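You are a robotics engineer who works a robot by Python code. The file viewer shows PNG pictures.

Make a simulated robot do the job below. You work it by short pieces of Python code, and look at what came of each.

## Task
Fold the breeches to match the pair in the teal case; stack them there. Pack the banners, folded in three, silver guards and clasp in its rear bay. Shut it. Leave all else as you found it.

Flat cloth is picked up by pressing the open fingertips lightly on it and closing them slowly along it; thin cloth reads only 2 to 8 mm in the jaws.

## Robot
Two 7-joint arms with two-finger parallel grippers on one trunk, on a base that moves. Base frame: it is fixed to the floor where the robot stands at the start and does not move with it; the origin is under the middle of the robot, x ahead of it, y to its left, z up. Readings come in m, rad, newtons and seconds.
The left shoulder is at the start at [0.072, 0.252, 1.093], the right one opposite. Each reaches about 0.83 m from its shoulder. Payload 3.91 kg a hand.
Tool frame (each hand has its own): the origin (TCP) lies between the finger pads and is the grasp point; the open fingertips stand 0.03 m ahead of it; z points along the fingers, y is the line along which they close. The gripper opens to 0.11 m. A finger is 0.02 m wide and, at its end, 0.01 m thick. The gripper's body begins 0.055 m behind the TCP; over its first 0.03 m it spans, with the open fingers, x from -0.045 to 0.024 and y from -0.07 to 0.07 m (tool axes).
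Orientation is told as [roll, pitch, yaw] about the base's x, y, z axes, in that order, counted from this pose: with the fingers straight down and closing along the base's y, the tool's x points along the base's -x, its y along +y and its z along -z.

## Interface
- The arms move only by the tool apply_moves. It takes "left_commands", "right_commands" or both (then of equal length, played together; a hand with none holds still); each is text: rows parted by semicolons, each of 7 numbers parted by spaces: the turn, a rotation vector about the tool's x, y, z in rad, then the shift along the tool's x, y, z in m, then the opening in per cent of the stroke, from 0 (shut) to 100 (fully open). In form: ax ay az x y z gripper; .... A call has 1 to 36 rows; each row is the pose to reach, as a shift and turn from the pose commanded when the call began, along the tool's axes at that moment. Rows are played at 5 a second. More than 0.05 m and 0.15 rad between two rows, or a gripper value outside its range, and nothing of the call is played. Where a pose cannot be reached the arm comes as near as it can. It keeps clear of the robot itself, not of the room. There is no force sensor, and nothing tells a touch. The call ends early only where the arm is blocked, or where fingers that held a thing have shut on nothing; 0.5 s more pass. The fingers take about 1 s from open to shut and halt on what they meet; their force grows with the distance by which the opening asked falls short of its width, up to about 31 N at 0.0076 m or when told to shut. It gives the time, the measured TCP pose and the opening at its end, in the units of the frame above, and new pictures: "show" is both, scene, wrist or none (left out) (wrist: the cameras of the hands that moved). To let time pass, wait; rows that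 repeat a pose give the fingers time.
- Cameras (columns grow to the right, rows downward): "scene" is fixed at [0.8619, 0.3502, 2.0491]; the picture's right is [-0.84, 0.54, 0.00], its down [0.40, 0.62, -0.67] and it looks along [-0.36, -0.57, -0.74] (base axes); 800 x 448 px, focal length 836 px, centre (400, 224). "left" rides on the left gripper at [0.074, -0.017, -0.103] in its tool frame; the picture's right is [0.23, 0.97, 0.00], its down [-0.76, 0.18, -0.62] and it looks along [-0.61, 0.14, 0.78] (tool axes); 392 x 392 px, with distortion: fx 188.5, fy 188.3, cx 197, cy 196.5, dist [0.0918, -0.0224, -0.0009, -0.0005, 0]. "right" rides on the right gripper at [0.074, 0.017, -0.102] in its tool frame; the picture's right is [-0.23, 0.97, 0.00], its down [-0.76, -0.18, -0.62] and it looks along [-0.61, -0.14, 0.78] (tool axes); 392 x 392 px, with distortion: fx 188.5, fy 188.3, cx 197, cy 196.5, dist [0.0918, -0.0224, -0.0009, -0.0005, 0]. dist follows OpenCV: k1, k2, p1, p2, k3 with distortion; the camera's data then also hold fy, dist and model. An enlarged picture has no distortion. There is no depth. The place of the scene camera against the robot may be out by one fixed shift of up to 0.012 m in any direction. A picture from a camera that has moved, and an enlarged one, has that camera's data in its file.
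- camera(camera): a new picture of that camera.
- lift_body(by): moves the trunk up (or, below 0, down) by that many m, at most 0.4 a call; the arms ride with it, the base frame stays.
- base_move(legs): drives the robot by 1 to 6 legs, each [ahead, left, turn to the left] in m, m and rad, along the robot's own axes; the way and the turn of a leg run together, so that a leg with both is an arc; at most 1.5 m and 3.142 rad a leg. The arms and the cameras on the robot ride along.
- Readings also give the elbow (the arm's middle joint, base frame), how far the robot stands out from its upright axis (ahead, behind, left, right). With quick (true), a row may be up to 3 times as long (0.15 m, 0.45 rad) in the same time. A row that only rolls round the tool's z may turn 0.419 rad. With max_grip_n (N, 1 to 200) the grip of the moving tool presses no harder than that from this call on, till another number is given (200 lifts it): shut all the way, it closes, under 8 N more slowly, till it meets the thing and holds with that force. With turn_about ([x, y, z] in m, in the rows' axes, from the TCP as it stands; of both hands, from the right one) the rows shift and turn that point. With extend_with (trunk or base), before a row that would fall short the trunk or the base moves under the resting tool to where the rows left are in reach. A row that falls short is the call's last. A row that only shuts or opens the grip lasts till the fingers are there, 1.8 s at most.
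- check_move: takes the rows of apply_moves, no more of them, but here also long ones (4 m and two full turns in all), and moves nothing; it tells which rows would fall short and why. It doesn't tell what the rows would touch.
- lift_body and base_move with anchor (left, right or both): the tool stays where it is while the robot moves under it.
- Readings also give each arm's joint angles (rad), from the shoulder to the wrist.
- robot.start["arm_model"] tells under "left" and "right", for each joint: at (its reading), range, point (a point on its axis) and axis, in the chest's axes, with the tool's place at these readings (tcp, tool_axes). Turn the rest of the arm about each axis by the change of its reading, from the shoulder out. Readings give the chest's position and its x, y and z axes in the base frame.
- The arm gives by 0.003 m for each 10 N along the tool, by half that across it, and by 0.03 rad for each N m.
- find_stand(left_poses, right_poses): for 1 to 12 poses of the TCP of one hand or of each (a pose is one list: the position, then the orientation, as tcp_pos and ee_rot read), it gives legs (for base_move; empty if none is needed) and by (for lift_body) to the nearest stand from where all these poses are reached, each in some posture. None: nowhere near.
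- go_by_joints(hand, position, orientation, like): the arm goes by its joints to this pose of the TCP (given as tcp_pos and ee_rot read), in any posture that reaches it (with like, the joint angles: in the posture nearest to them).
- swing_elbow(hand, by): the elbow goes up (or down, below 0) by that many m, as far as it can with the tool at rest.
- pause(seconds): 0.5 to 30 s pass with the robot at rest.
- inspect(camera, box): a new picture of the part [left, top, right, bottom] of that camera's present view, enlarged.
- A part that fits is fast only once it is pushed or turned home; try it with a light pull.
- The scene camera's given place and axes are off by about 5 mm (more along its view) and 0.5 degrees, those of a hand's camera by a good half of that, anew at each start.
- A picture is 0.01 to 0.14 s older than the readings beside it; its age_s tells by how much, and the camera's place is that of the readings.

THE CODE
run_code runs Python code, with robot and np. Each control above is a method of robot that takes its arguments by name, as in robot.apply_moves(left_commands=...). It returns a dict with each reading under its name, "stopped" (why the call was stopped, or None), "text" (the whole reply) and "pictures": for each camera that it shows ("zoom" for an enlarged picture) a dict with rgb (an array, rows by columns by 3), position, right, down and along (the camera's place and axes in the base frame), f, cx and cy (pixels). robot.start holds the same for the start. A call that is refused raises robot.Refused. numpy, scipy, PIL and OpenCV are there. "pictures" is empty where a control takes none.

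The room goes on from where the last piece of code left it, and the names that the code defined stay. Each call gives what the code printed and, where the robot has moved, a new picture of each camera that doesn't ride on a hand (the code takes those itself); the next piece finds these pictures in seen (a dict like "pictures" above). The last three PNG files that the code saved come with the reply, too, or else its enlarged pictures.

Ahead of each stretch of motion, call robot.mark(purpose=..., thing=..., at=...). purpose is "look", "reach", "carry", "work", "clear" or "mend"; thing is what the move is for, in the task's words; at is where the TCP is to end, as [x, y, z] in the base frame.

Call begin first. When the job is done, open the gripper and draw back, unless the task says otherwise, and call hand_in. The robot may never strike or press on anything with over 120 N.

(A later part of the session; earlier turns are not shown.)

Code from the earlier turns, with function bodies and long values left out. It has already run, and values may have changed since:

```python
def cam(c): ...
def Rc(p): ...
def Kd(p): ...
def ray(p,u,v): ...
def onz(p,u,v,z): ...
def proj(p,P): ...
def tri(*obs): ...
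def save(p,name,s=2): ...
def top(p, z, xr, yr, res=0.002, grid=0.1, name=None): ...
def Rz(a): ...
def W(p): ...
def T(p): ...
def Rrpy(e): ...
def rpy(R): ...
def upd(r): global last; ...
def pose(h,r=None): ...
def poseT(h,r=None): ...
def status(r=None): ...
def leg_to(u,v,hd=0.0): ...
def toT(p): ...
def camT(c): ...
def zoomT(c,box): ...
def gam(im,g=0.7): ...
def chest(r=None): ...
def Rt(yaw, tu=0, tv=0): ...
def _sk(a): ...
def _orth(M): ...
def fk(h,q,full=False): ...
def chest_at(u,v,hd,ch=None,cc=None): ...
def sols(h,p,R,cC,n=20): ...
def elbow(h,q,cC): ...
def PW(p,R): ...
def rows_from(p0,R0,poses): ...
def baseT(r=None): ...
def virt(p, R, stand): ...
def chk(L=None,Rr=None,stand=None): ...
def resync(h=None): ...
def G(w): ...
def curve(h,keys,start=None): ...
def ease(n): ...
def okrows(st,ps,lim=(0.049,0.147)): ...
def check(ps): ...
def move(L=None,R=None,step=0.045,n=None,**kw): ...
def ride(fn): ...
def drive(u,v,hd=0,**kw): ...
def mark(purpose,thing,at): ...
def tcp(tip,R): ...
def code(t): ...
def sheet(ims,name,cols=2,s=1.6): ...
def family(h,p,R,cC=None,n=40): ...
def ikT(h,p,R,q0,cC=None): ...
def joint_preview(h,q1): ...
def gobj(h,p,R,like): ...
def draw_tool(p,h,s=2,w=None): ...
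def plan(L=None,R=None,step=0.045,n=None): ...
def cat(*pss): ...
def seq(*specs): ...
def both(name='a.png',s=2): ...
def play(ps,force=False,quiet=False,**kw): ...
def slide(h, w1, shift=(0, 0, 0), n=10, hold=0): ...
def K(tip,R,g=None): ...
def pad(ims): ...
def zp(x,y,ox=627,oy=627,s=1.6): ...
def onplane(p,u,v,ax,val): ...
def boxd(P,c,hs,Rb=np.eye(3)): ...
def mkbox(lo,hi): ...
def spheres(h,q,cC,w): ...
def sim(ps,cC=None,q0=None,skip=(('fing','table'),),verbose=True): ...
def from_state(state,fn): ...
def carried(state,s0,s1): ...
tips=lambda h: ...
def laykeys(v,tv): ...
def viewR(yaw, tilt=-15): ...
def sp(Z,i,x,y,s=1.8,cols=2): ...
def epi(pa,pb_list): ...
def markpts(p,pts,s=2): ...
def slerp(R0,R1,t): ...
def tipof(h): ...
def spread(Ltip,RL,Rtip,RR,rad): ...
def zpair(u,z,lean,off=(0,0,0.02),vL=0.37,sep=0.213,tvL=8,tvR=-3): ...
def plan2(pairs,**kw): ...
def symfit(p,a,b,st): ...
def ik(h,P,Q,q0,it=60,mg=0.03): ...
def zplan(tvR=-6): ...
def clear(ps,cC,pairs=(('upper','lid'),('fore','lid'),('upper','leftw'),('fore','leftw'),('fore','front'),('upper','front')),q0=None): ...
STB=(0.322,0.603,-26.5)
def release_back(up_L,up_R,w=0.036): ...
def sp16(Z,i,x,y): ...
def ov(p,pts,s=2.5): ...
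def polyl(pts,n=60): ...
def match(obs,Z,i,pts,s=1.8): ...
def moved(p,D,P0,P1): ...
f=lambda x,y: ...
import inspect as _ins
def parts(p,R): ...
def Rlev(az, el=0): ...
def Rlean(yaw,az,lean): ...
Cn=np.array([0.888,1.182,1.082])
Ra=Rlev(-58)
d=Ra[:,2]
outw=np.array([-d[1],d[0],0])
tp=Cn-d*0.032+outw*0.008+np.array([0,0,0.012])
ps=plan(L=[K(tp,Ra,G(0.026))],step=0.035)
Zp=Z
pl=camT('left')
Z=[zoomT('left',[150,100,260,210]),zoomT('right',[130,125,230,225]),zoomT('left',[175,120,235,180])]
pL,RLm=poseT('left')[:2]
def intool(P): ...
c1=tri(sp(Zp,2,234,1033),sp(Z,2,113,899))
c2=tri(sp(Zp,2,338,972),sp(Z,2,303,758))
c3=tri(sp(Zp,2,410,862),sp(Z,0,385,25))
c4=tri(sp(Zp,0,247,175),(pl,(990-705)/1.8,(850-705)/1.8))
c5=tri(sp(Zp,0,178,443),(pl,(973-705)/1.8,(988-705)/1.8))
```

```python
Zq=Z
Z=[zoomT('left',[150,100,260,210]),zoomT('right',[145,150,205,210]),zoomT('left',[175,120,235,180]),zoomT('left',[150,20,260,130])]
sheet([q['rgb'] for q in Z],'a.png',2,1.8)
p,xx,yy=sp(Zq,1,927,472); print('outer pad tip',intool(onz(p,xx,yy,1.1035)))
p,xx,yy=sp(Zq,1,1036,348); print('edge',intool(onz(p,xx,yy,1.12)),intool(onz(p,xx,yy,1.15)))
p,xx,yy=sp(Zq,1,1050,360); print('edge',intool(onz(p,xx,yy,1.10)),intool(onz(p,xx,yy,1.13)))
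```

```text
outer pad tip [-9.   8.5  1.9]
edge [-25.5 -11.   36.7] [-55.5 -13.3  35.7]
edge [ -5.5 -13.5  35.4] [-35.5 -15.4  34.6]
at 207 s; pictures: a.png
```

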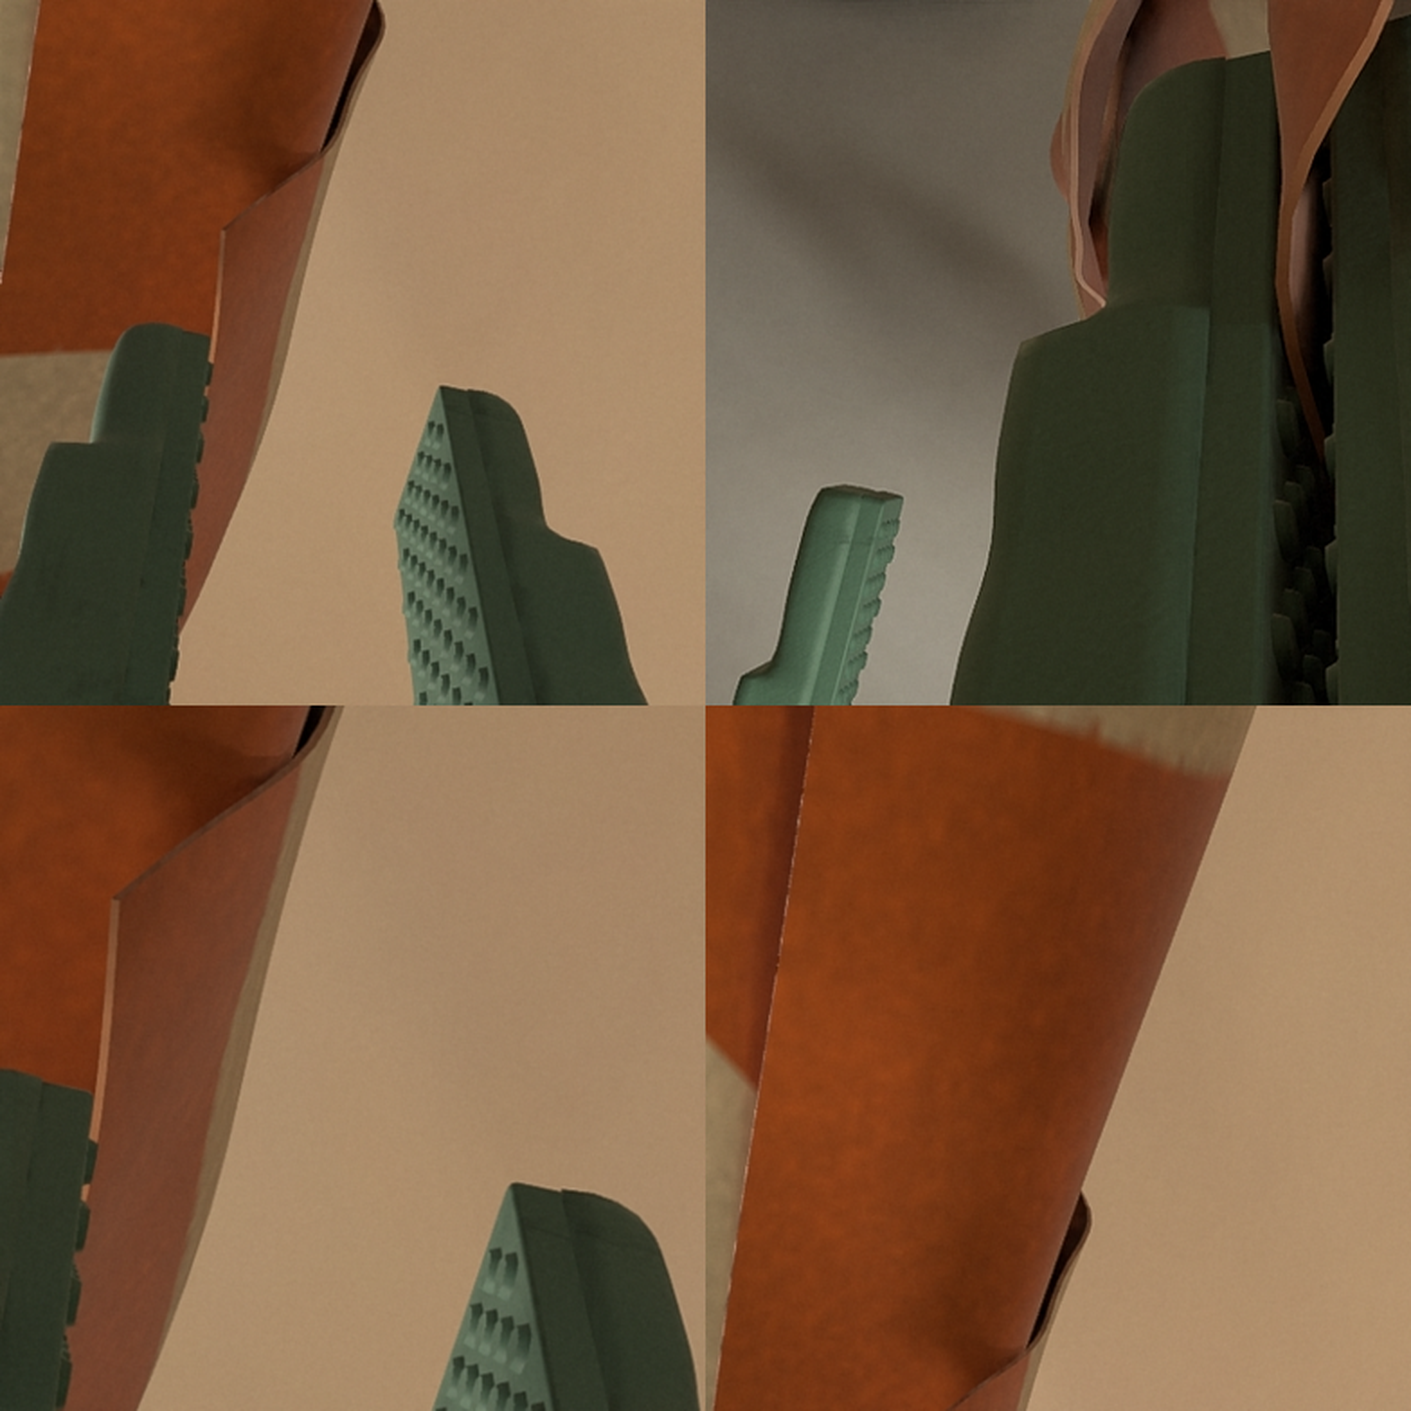

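```python
tp1=tp+d*0.041-outw*0.003+np.array([0,0,0.003])
mark('reach','second corner of the orange banner',tcp(tp1,Ra))
move(L=[K(tp+d*0.02-outw*0.003+np.array([0,0,0.002]),Ra),K(tp1,Ra)],step=0.012)
pl=camT('left')
Z=[zoomT('left',[150,100,260,210]),zoomT('right',[135,130,215,210]),zoomT('left',[170,135,230,195])]
sheet([q['rgb'] for q in Z]+[pl['rgb']],'a.png',2,1.8)
```

```text
left at [0.8815 1.2024 1.0971] err mm [ 0.3 -0.1  0.1] rot err 0.004 w 0.0257 q [ 2.44  0.15 -2.    1.66  2.7   0.52 -0.72] elb [0.7  1.64 1.2 ]
rows 4 t 208.0 chest z 1.11
at 209 s; pictures: scene, a.png
```

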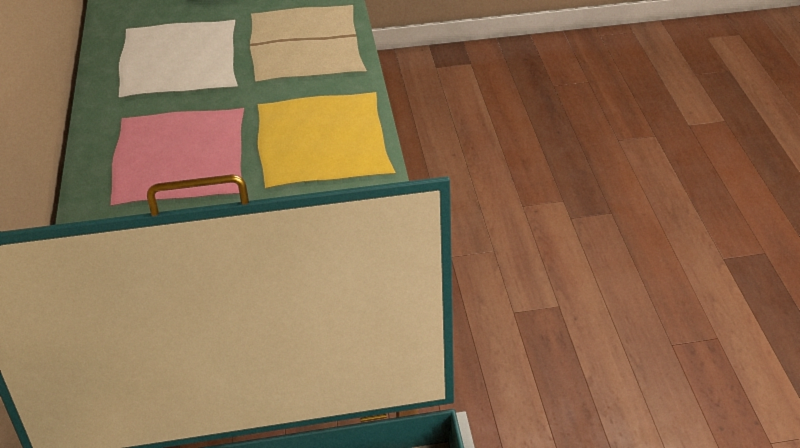

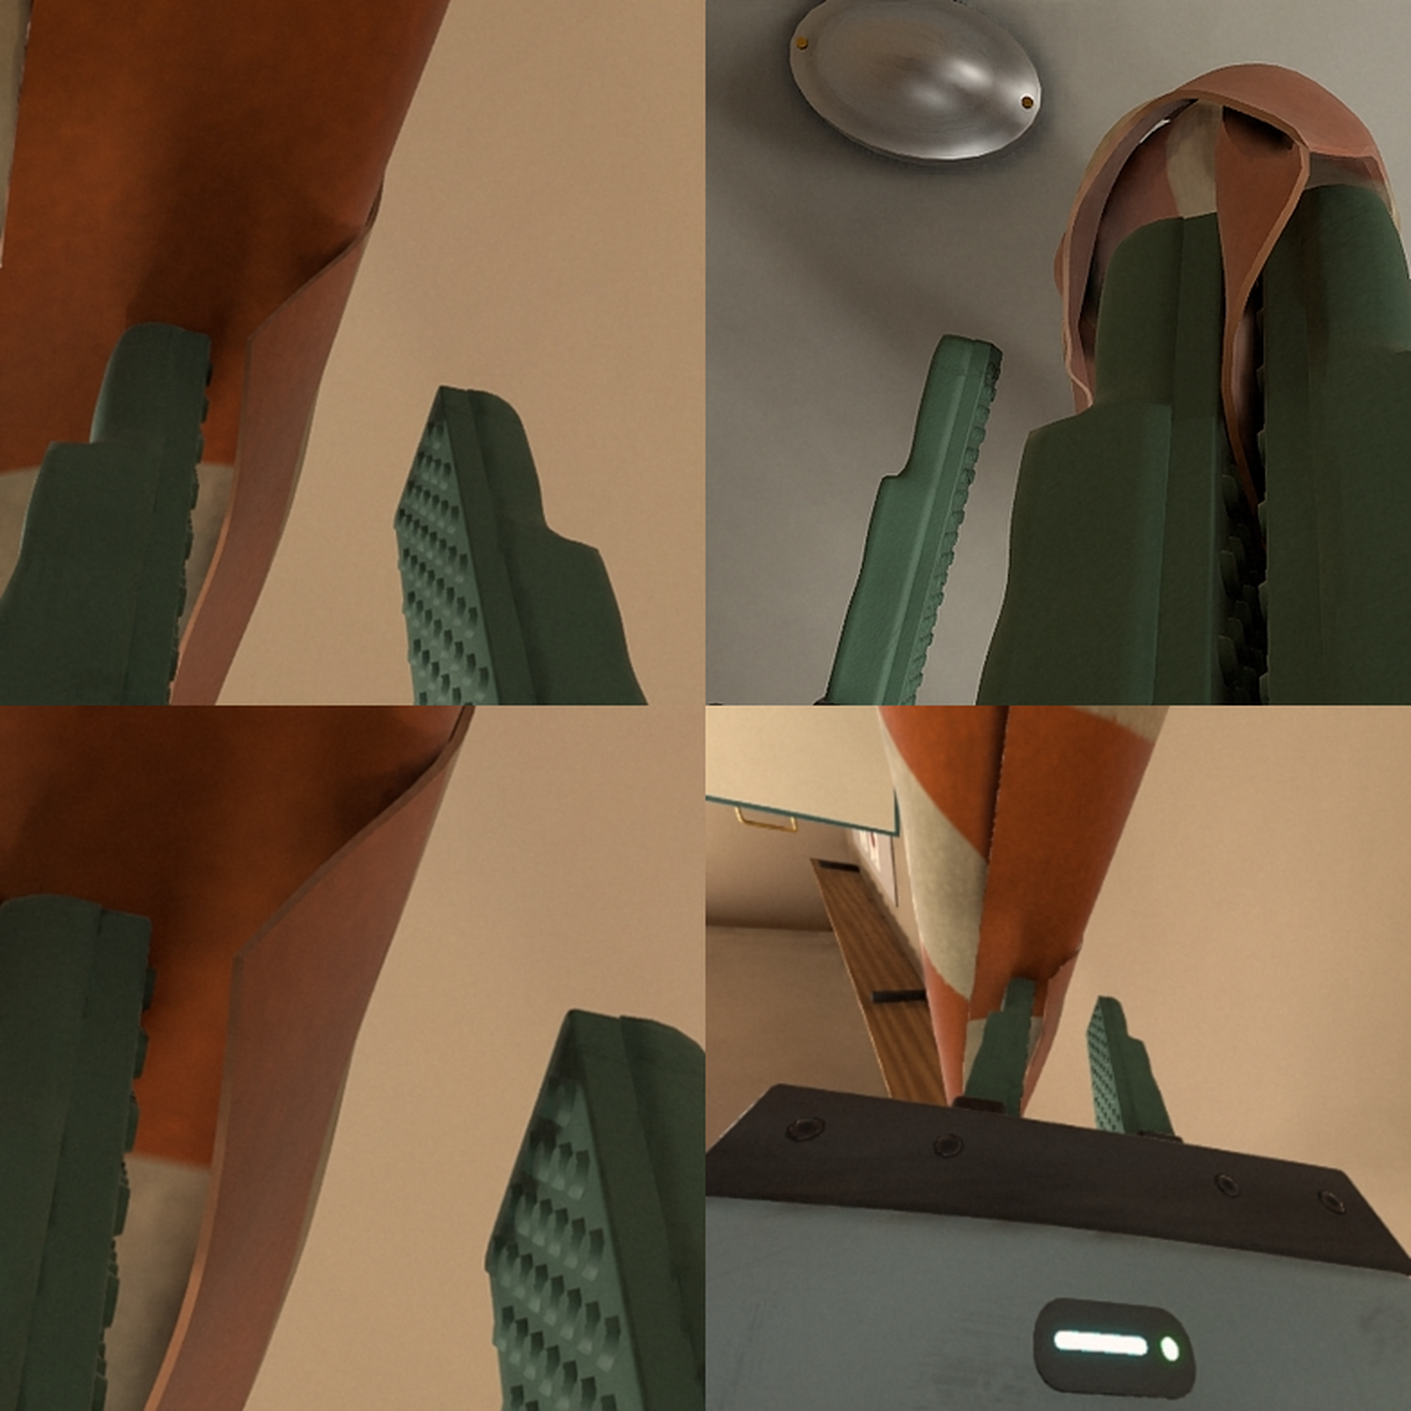

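```python
Rb=Rlev(-52)
tp2=tp1+d*0.007+outw*0.007; tp3=tp1+d*0.022+outw*0.020+np.array([0,0,-0.001])
ps=plan(L=[K(tp2,Rlev(-56)),K(tp3,Rb)],step=0.009)
print(check(ps)['text']); sim(ps)
mark('reach','second corner of the orange banner',tcp(tp3,Rb))
play(ps)
pl=camT('left')
Z=[zoomT('left',[150,110,260,220]),zoomT('right',[135,130,215,210]),zoomT('left',[165,140,235,210])]
sheet([q['rgb'] for q in Z]+[pl['rgb']],'a.png',2,1.8)
```

```text
every row is in reach
  left ikerr 0.000 close: [('cam-table', (0.196, 2)), ('fing-wall', (0.212, 3)), ('body-wall', (0.229, 3))] elb end [0.7  1.61 1.21] q end [ 2.47  0.07 -2.05  1.57  2.83  0.59 -0.75] lim [0.5  0.47 0.51 0.86 0.04 1.42 2.25]
left at [0.9076 1.193  1.0959] err mm [ 0.5  0.4 -0.1] rot err 0.002 w 0.0257 q [ 2.47  0.07 -2.05  1.57  2.82  0.59 -0.75] elb [0.7  1.61 1.21]
rows 4 t 211.0 chest z 1.11
at 212 s; pictures: scene, a.png
```

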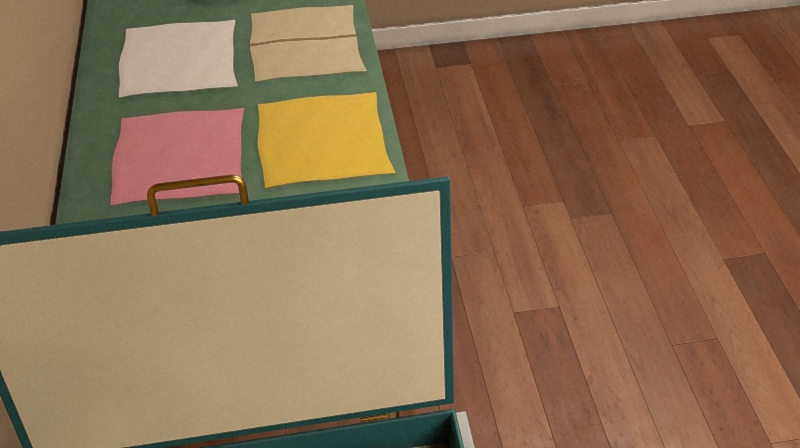

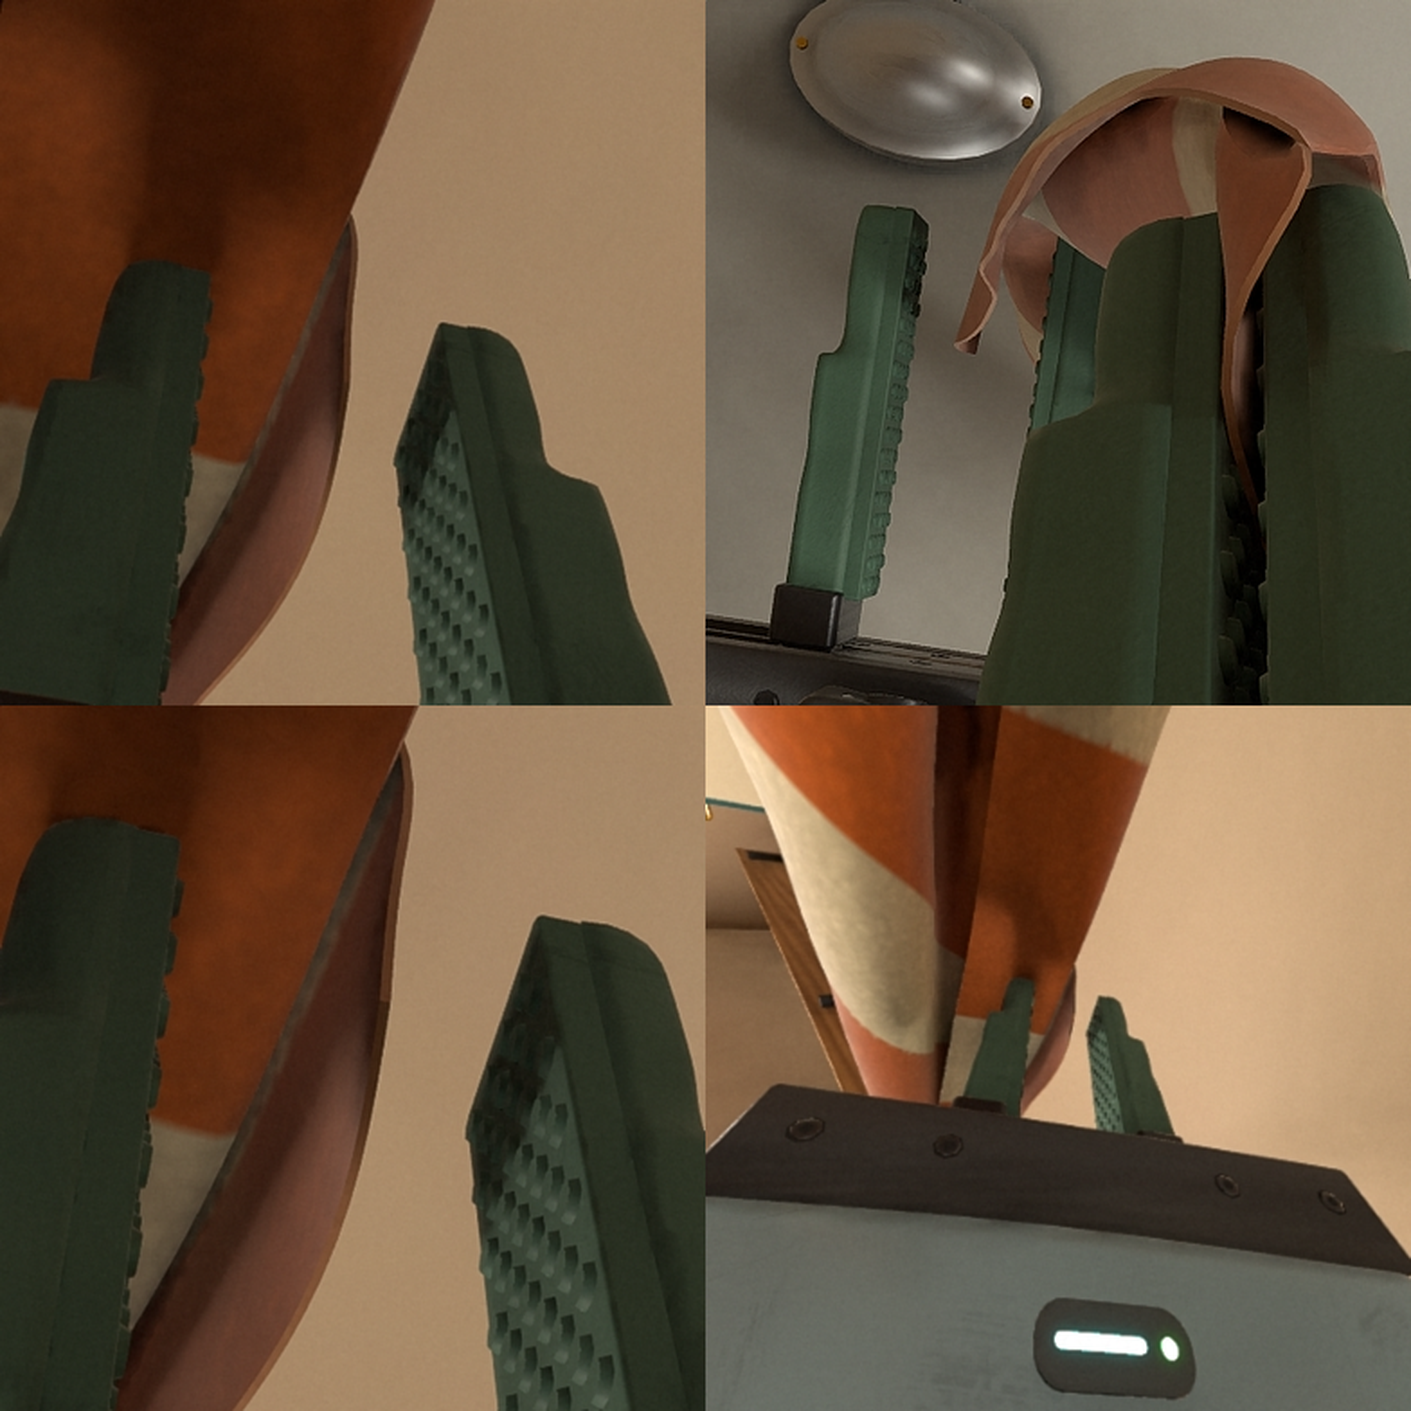

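```python
d=Rb[:,2]; outw=Rb[:,1]
Rc=Rlev(-58)
tp4=tp3-d*0.006+outw*0.008; tp5=tp3-d*0.002+outw*0.032+np.array([0,0,0.002])
ps=plan(L=[K(tp4,Rlev(-54)),K(tp5,Rc)],step=0.010)
print(check(ps)['text']); sim(ps)
mark('reach','second corner of the orange banner',tcp(tp5,Rc))
play(ps)
pl=camT('left')
Z=[zoomT('left',[150,110,260,220]),zoomT('right',[125,120,215,210]),zoomT('left',[165,140,235,210])]
sheet([q['rgb'] for q in Z]+[pl['rgb']],'a.png',2,1.8)
```

```text
every row is in reach
  left ikerr 0.000 close: [('fing-wall', (0.187, 4)), ('body-wall', (0.193, 4)), ('cam-table', (0.196, 0))] elb end [0.71 1.65 1.17] q end [ 2.34  0.17 -1.93  1.48  2.55  0.35 -0.66] lim [0.51 0.49 0.52 0.94 0.07 1.44 2.26]
left at [0.9337 1.2155 1.0983] err mm [-0.  -0.2  0.3] rot err 0.004 w 0.0257 q [ 2.35  0.18 -1.93  1.48  2.55  0.35 -0.66] elb [0.71 1.65 1.17]
rows 5 t 213.6 chest z 1.11
at 214 s; pictures: scene, a.png
```

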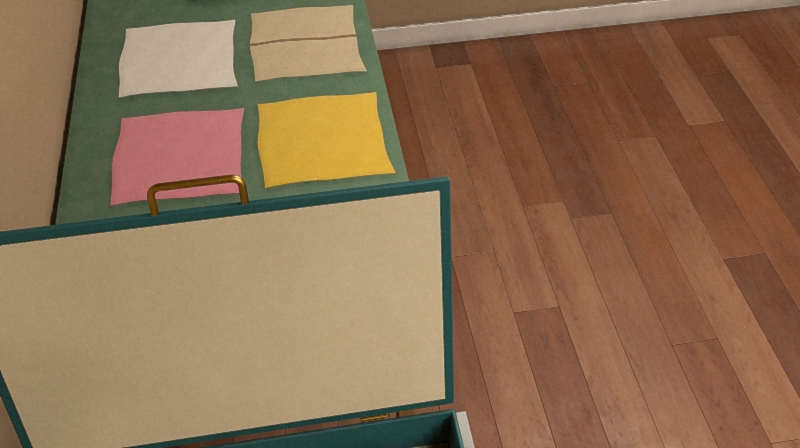

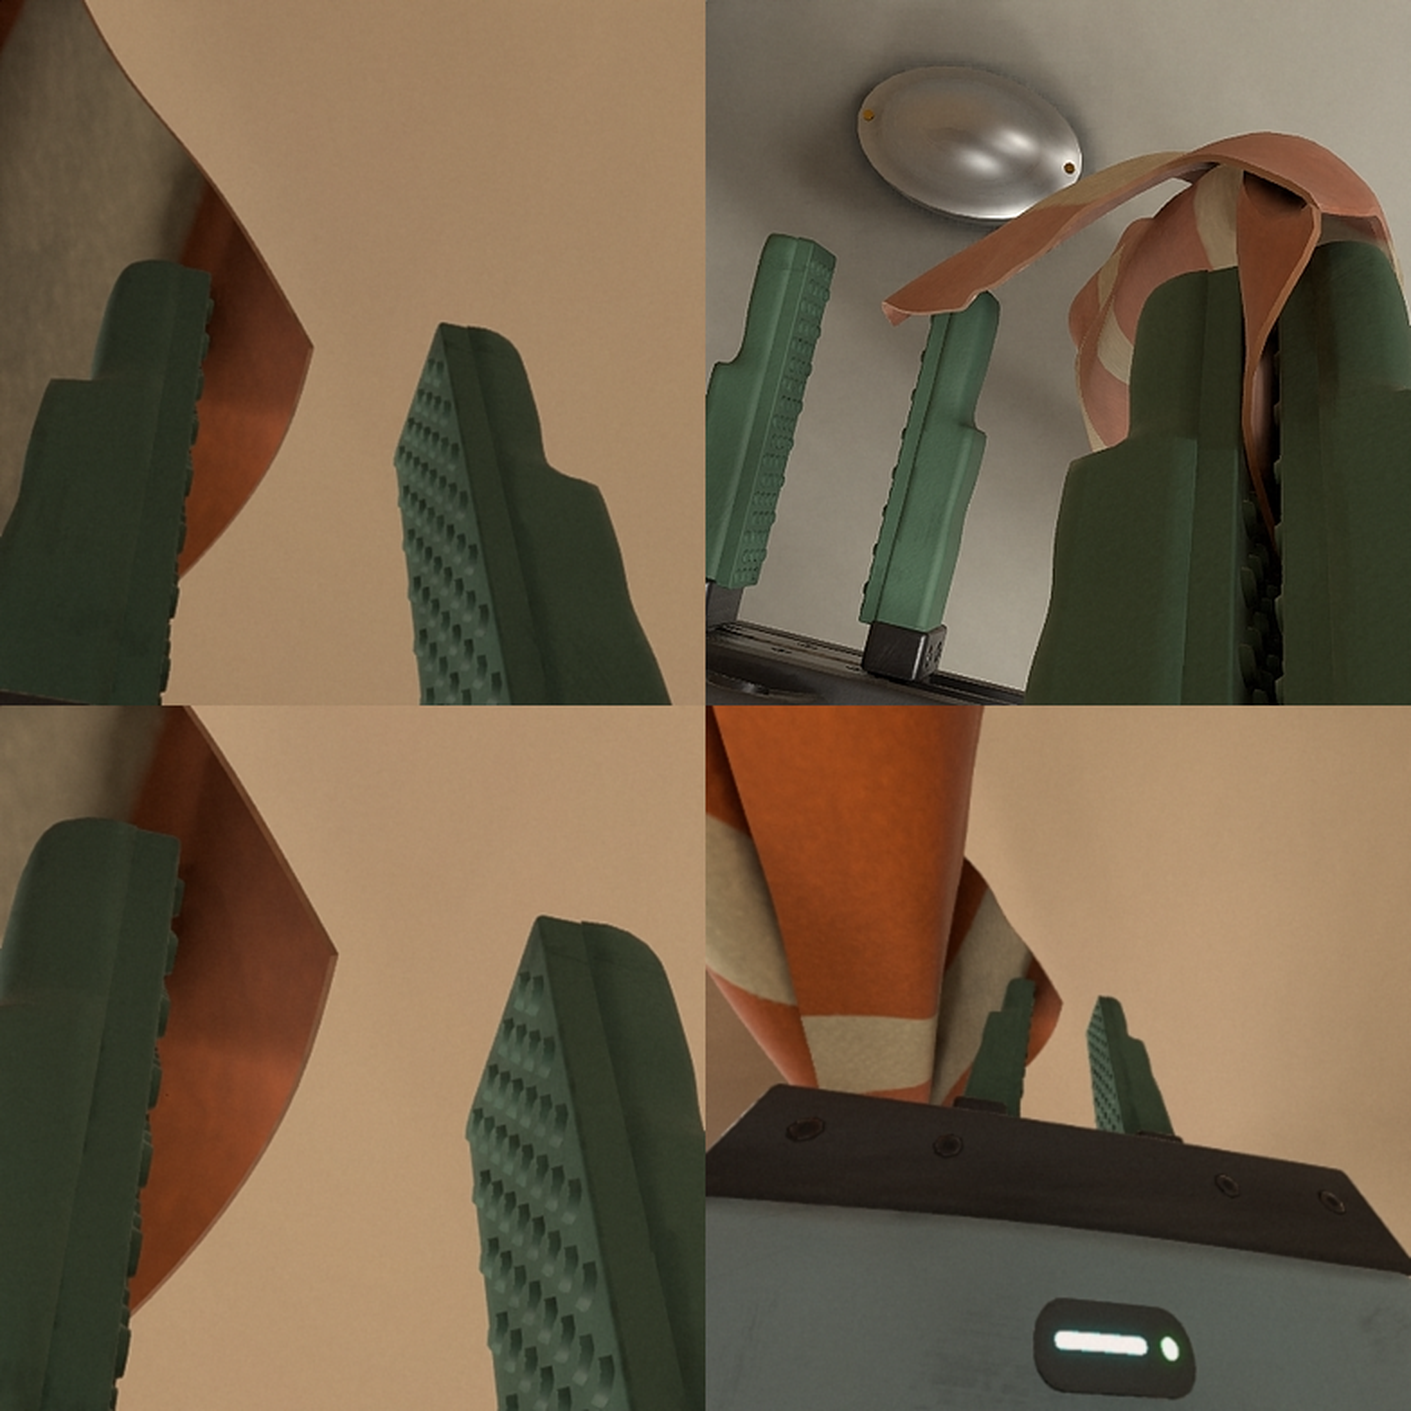

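```python
pL,RLm=poseT('left')[:2]
c1=tri(sp(Z,2,337,954),sp(Z,1,894,324)); print('corner',c1,intool(c1[0]))
c2=tri(sp(Z,0,207,180),sp(Z,1,1022,210)); print('s1',c2,intool(c2[0]))
c3=tri(sp(Z,2,179,840),sp(Z,1,945,305)); print('pad',c3,intool(c3[0]))
for nm,(x,y) in dict(corner=(894,324),c2=(884,303),e=(975,290),s1=(1022,210),far=(1110,168),padtop=(932,316),outpad=(812,243)).items():
    p,xx,yy=sp(Z,1,x,y); print(nm,intool(onz(p,xx,yy,1.09)),intool(onz(p,xx,yy,1.108)))
```

```text
Traceback (most recent call last):
  File "code114", line 3, in <module>
    c1=tri(sp(Z,2,337,954),sp(Z,1,894,324)); print('corner',c1,intool(c1[0]))
  File "code2", line 30, in tri
    r=ray(p,u,v);M=np.eye(3)-np.outer(r,r);A+=M;b+=M@p['position'];rs.append((M,p['position']))
  File "code2", line 15, in ray
    r=Rc(p)@np.array([x[0],x[1],1.]); return r/np.linalg.norm(r)
      ~~^^^
TypeError: 'numpy.ndarray' object is not callable
at 214 s; pictures: none, as the robot has not moved
```

```python
RLc=Rc
def Rc(p): return np.array([p['right'],p['down'],p['along']],float).T
pL,RLm=poseT('left')[:2]
c1=tri(sp(Z,2,337,954),sp(Z,1,894,324)); print('corner',c1,intool(c1[0]))
c2=tri(sp(Z,0,207,180),sp(Z,1,1022,210)); print('s1',c2,intool(c2[0]))
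for nm,(x,y) in dict(corner=(894,324),c2=(884,303),e=(975,290),s1=(1022,210),far=(1110,168),padtop=(932,316),outpad=(812,243)).items():
    p,xx,yy=sp(Z,1,x,y); print(nm,intool(onz(p,xx,yy,1.09)),intool(onz(p,xx,yy,1.108)))
```

```text
corner (array([0.9419, 1.1978, 1.0902]), [0.0018, 0.0018]) [  8.   -2.4 -10.6]
s1 (array([0.9439, 1.161 , 1.0864]), [0.005, 0.005]) [ 11.7 -20.2  21.6]
corner [  8.2  -4.2 -10.2] [ -9.8  -8.3 -11.4]
c2 [ 8.2 -1.  -6.2] [-9.8 -5.3 -7.7]
e [  8.2 -19.9   1.5] [ -9.8 -23.1  -0.3]
s1 [  8.1 -25.8  21.3] [ -9.9 -28.8  18.4]
far [  8.  -42.6  35.1] [-10.  -44.7  31.5]
padtop [  8.2 -11.9  -6.4] [ -9.8 -15.7  -7.8]
outpad [ 8.2 17.3  2.7] [-9.8 12.1  0.8]
at 214 s; pictures: none, as the robot has not moved
```

```python
RLd=Rlev(-90)
tp6=np.array([0.951,1.168,1.102])
ps=plan(L=[K([0.951,1.181,1.10],Rlev(-76)),K(tp6,RLd)],step=0.012)
print(check(ps)['text']); sim(ps)
mark('reach','second corner of the orange banner',tcp(tp6,RLd))
play(ps)
pl=camT('left')
Z=[zoomT('left',[150,110,260,220]),zoomT('right',[115,120,215,220]),zoomT('left',[165,140,235,210])]
sheet([q['rgb'] for q in Z]+[pl['rgb']],'a.png',2,1.8)
```

```text
every row is in reach
  left ikerr 0.000 close: [('body-wall', (0.134, 15)), ('fore-wall', (0.144, 15)), ('wrist-wall', (0.156, 15))] elb end [0.71 1.57 1.05] q end [ 1.87 -0.07 -0.98  0.77  2.34 -0.87 -1.26] lim [0.64 0.33 0.67 0.74 0.35 1.13 1.74]
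left at [0.9505 1.1974 1.102 ] err mm [-0.5 -0.6 -0. ] rot err 0.004 w 0.0257 q [ 1.88 -0.08 -0.98  0.77  2.34 -0.88 -1.25] elb [0.71 1.57 1.05]
rows 16 t 219.6 chest z 1.11
at 220 s; pictures: scene, a.png
```

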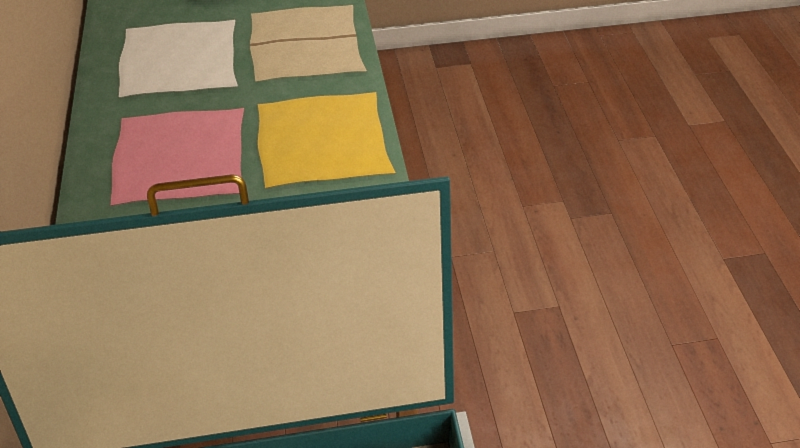

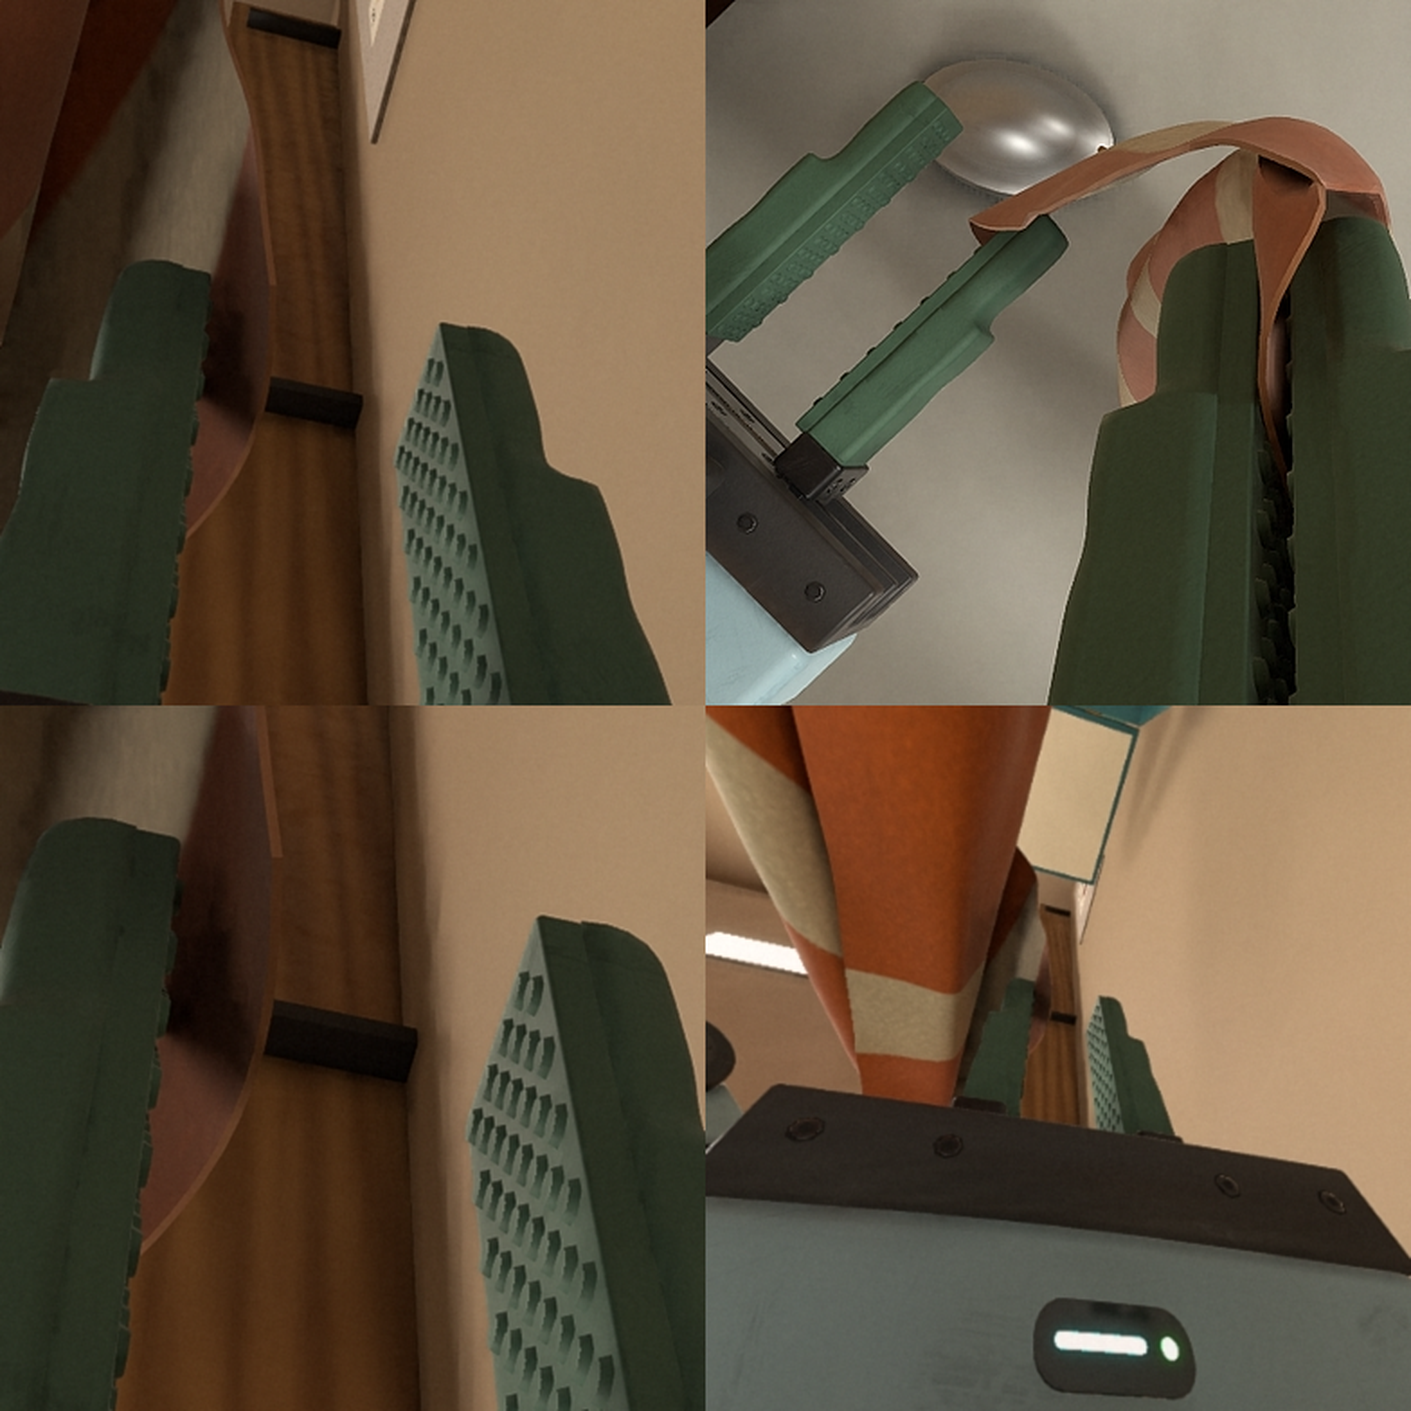

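```python
tp7=np.array([0.943,1.146,1.103])
RLe=Rlev(-96)
ps=plan(L=[K(tp7,RLe)],n=2)
print(check(ps)['text'])
mark('reach','second corner of the orange banner',tcp(tp7,RLe))
play(ps)
pl=camT('left')
Z=[zoomT('left',[150,110,260,220]),zoomT('right',[115,110,215,210]),zoomT('left',[165,140,235,210])]
sheet([q['rgb'] for q in Z]+[pl['rgb']],'a.png',2,1.8)
```

```text
every row is in reach
left at [0.9457 1.1759 1.1035] err mm [-0.4  0.1  0.5] rot err 0.003 w 0.0257 q [ 1.96 -0.24 -0.92  0.44  2.38 -1.09 -1.4 ] elb [0.7  1.52 1.08]
rows 2 t 220.5 chest z 1.11
at 221 s; pictures: scene, a.png
```

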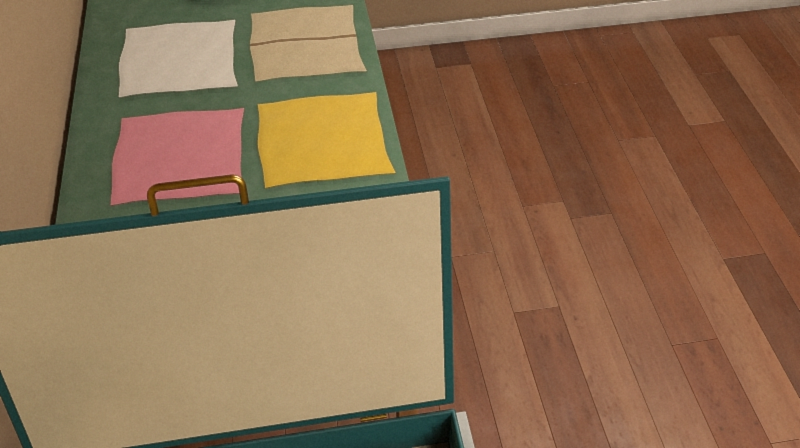

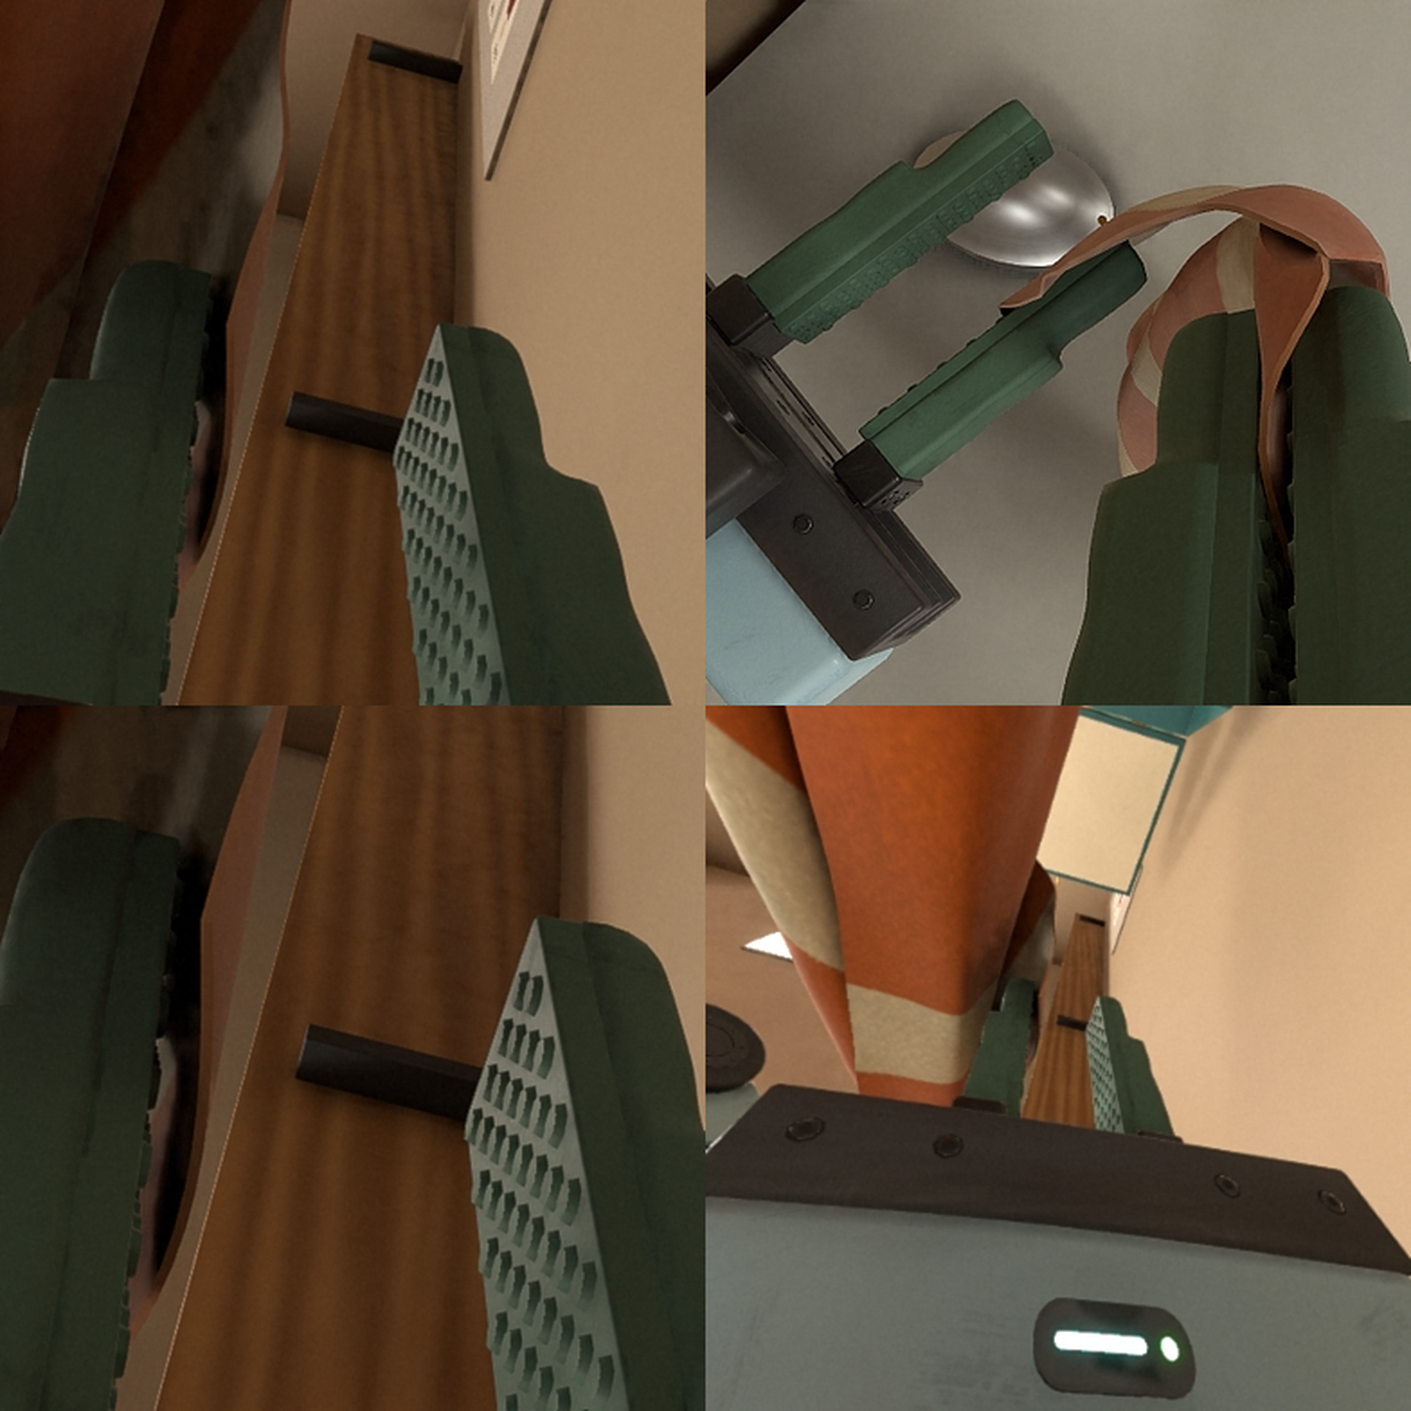

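```python
pL,RLm=poseT('left')[:2]
c1=tri(sp(Z,2,203,918),sp(Z,1,1003,310)); print('corner',c1,intool(c1[0]))
mark('reach','second corner of the orange banner',tcp(tp7,RLe))
ps=plan(L=[K(tp7-RLe[:,1]*0.007,RLe,0)],n=4)
play(ps)
play({'left':slide('left',0,(0,0,0),1,1)})
pl=camT('left')
Z=[zoomT('left',[150,110,260,220]),zoomT('right',[115,110,215,210])]
sheet([q['rgb'] for q in Z],'a.png',2,1.8)
status()
```

```text
corner (array([0.937 , 1.1769, 1.0855]), [0.0034, 0.0034]) [ 18.   -8.8 -30.1]
left at [0.9398 1.1768 1.1032] err mm [0.6 0.2 0.2] rot err 0.004 w 0.002 q [ 1.92 -0.19 -0.94  0.56  2.36 -1.04 -1.35] elb [0.7  1.53 1.06]
rows 4 t 221.7 chest z 1.11
left at [0.9398 1.1766 1.1032] err mm [0.6 0.1 0.2] rot err 0.003 w 0.002 q [ 1.92 -0.19 -0.93  0.56  2.36 -1.04 -1.35] elb [0.7  1.53 1.06]
rows 2 t 222.3 chest z 1.11
left T [0.9398 1.1766 1.1032] rpy [ -0.2 -89.9 -95.7] w 0.002 q [ 1.92 -0.19 -0.93  0.56  2.36 -1.04 -1.35] elb [0.701 1.531 1.064]
right T [0.8578 1.1726 1.3023] rpy [ 11.4  33.3 153.2] w 0.002 q [ 2.9   0.33 -1.72  1.22 -1.53  1.98  1.23] elb [0.602 1.037 1.332]
t 222.3 base T [0.3066 1.3723] hd -0.78 chest [0.3613 1.3706 1.11  ] trunk [-0.363, 0.152] out [0.7, 0.3, 0.32, 0.4]
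at 222 s; pictures: scene, a.png
```

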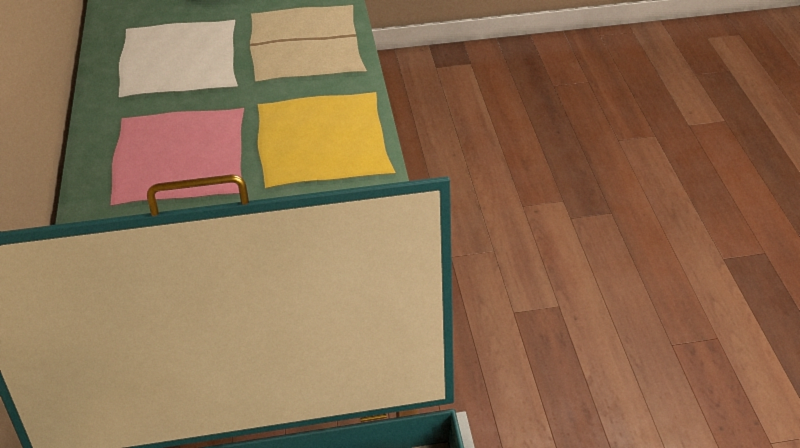

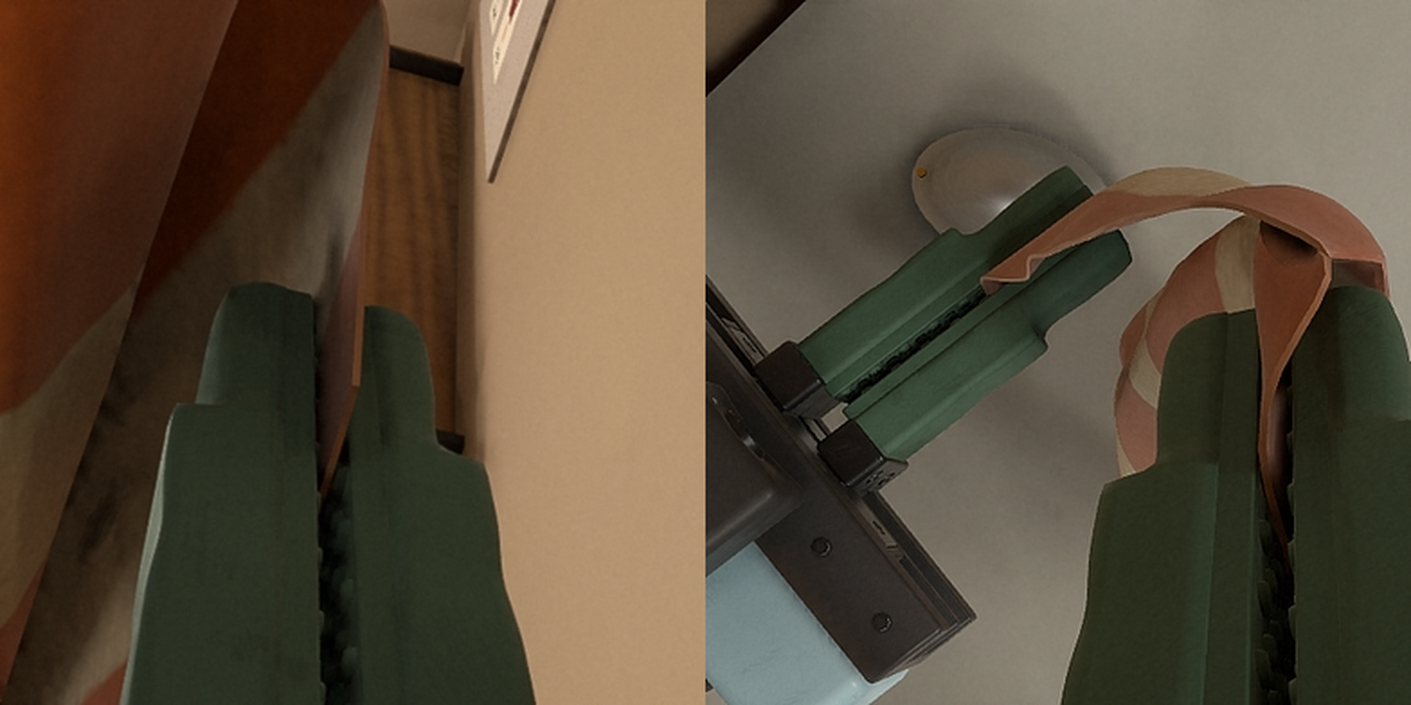

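```python
print(STB, baseT())
pa=zpair(0.84,1.305,40,off=(0,0,0),vL=0.385,sep=0.218,tvL=8,tvR=-6)
print(pa)
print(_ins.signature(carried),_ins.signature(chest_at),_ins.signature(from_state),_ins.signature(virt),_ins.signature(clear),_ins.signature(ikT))
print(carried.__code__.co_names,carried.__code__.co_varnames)
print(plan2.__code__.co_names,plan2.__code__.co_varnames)
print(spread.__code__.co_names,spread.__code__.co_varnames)
```

```text
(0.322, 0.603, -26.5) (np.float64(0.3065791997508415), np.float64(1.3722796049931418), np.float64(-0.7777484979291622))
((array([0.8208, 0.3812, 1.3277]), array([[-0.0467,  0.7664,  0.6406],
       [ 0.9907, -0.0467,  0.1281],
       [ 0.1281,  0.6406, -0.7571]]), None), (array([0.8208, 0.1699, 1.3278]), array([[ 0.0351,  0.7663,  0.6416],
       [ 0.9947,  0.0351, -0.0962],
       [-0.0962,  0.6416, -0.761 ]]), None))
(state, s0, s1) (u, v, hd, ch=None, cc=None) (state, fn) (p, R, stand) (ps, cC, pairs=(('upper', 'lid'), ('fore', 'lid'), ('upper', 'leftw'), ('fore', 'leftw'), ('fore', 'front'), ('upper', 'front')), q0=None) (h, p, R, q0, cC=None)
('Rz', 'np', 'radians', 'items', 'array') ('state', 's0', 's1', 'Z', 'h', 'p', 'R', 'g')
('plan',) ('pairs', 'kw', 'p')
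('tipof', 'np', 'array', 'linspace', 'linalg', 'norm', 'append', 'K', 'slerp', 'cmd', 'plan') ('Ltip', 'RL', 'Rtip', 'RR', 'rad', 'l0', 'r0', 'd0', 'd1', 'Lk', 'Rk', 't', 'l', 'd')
at 222 s; pictures: none, as the robot has not moved
```

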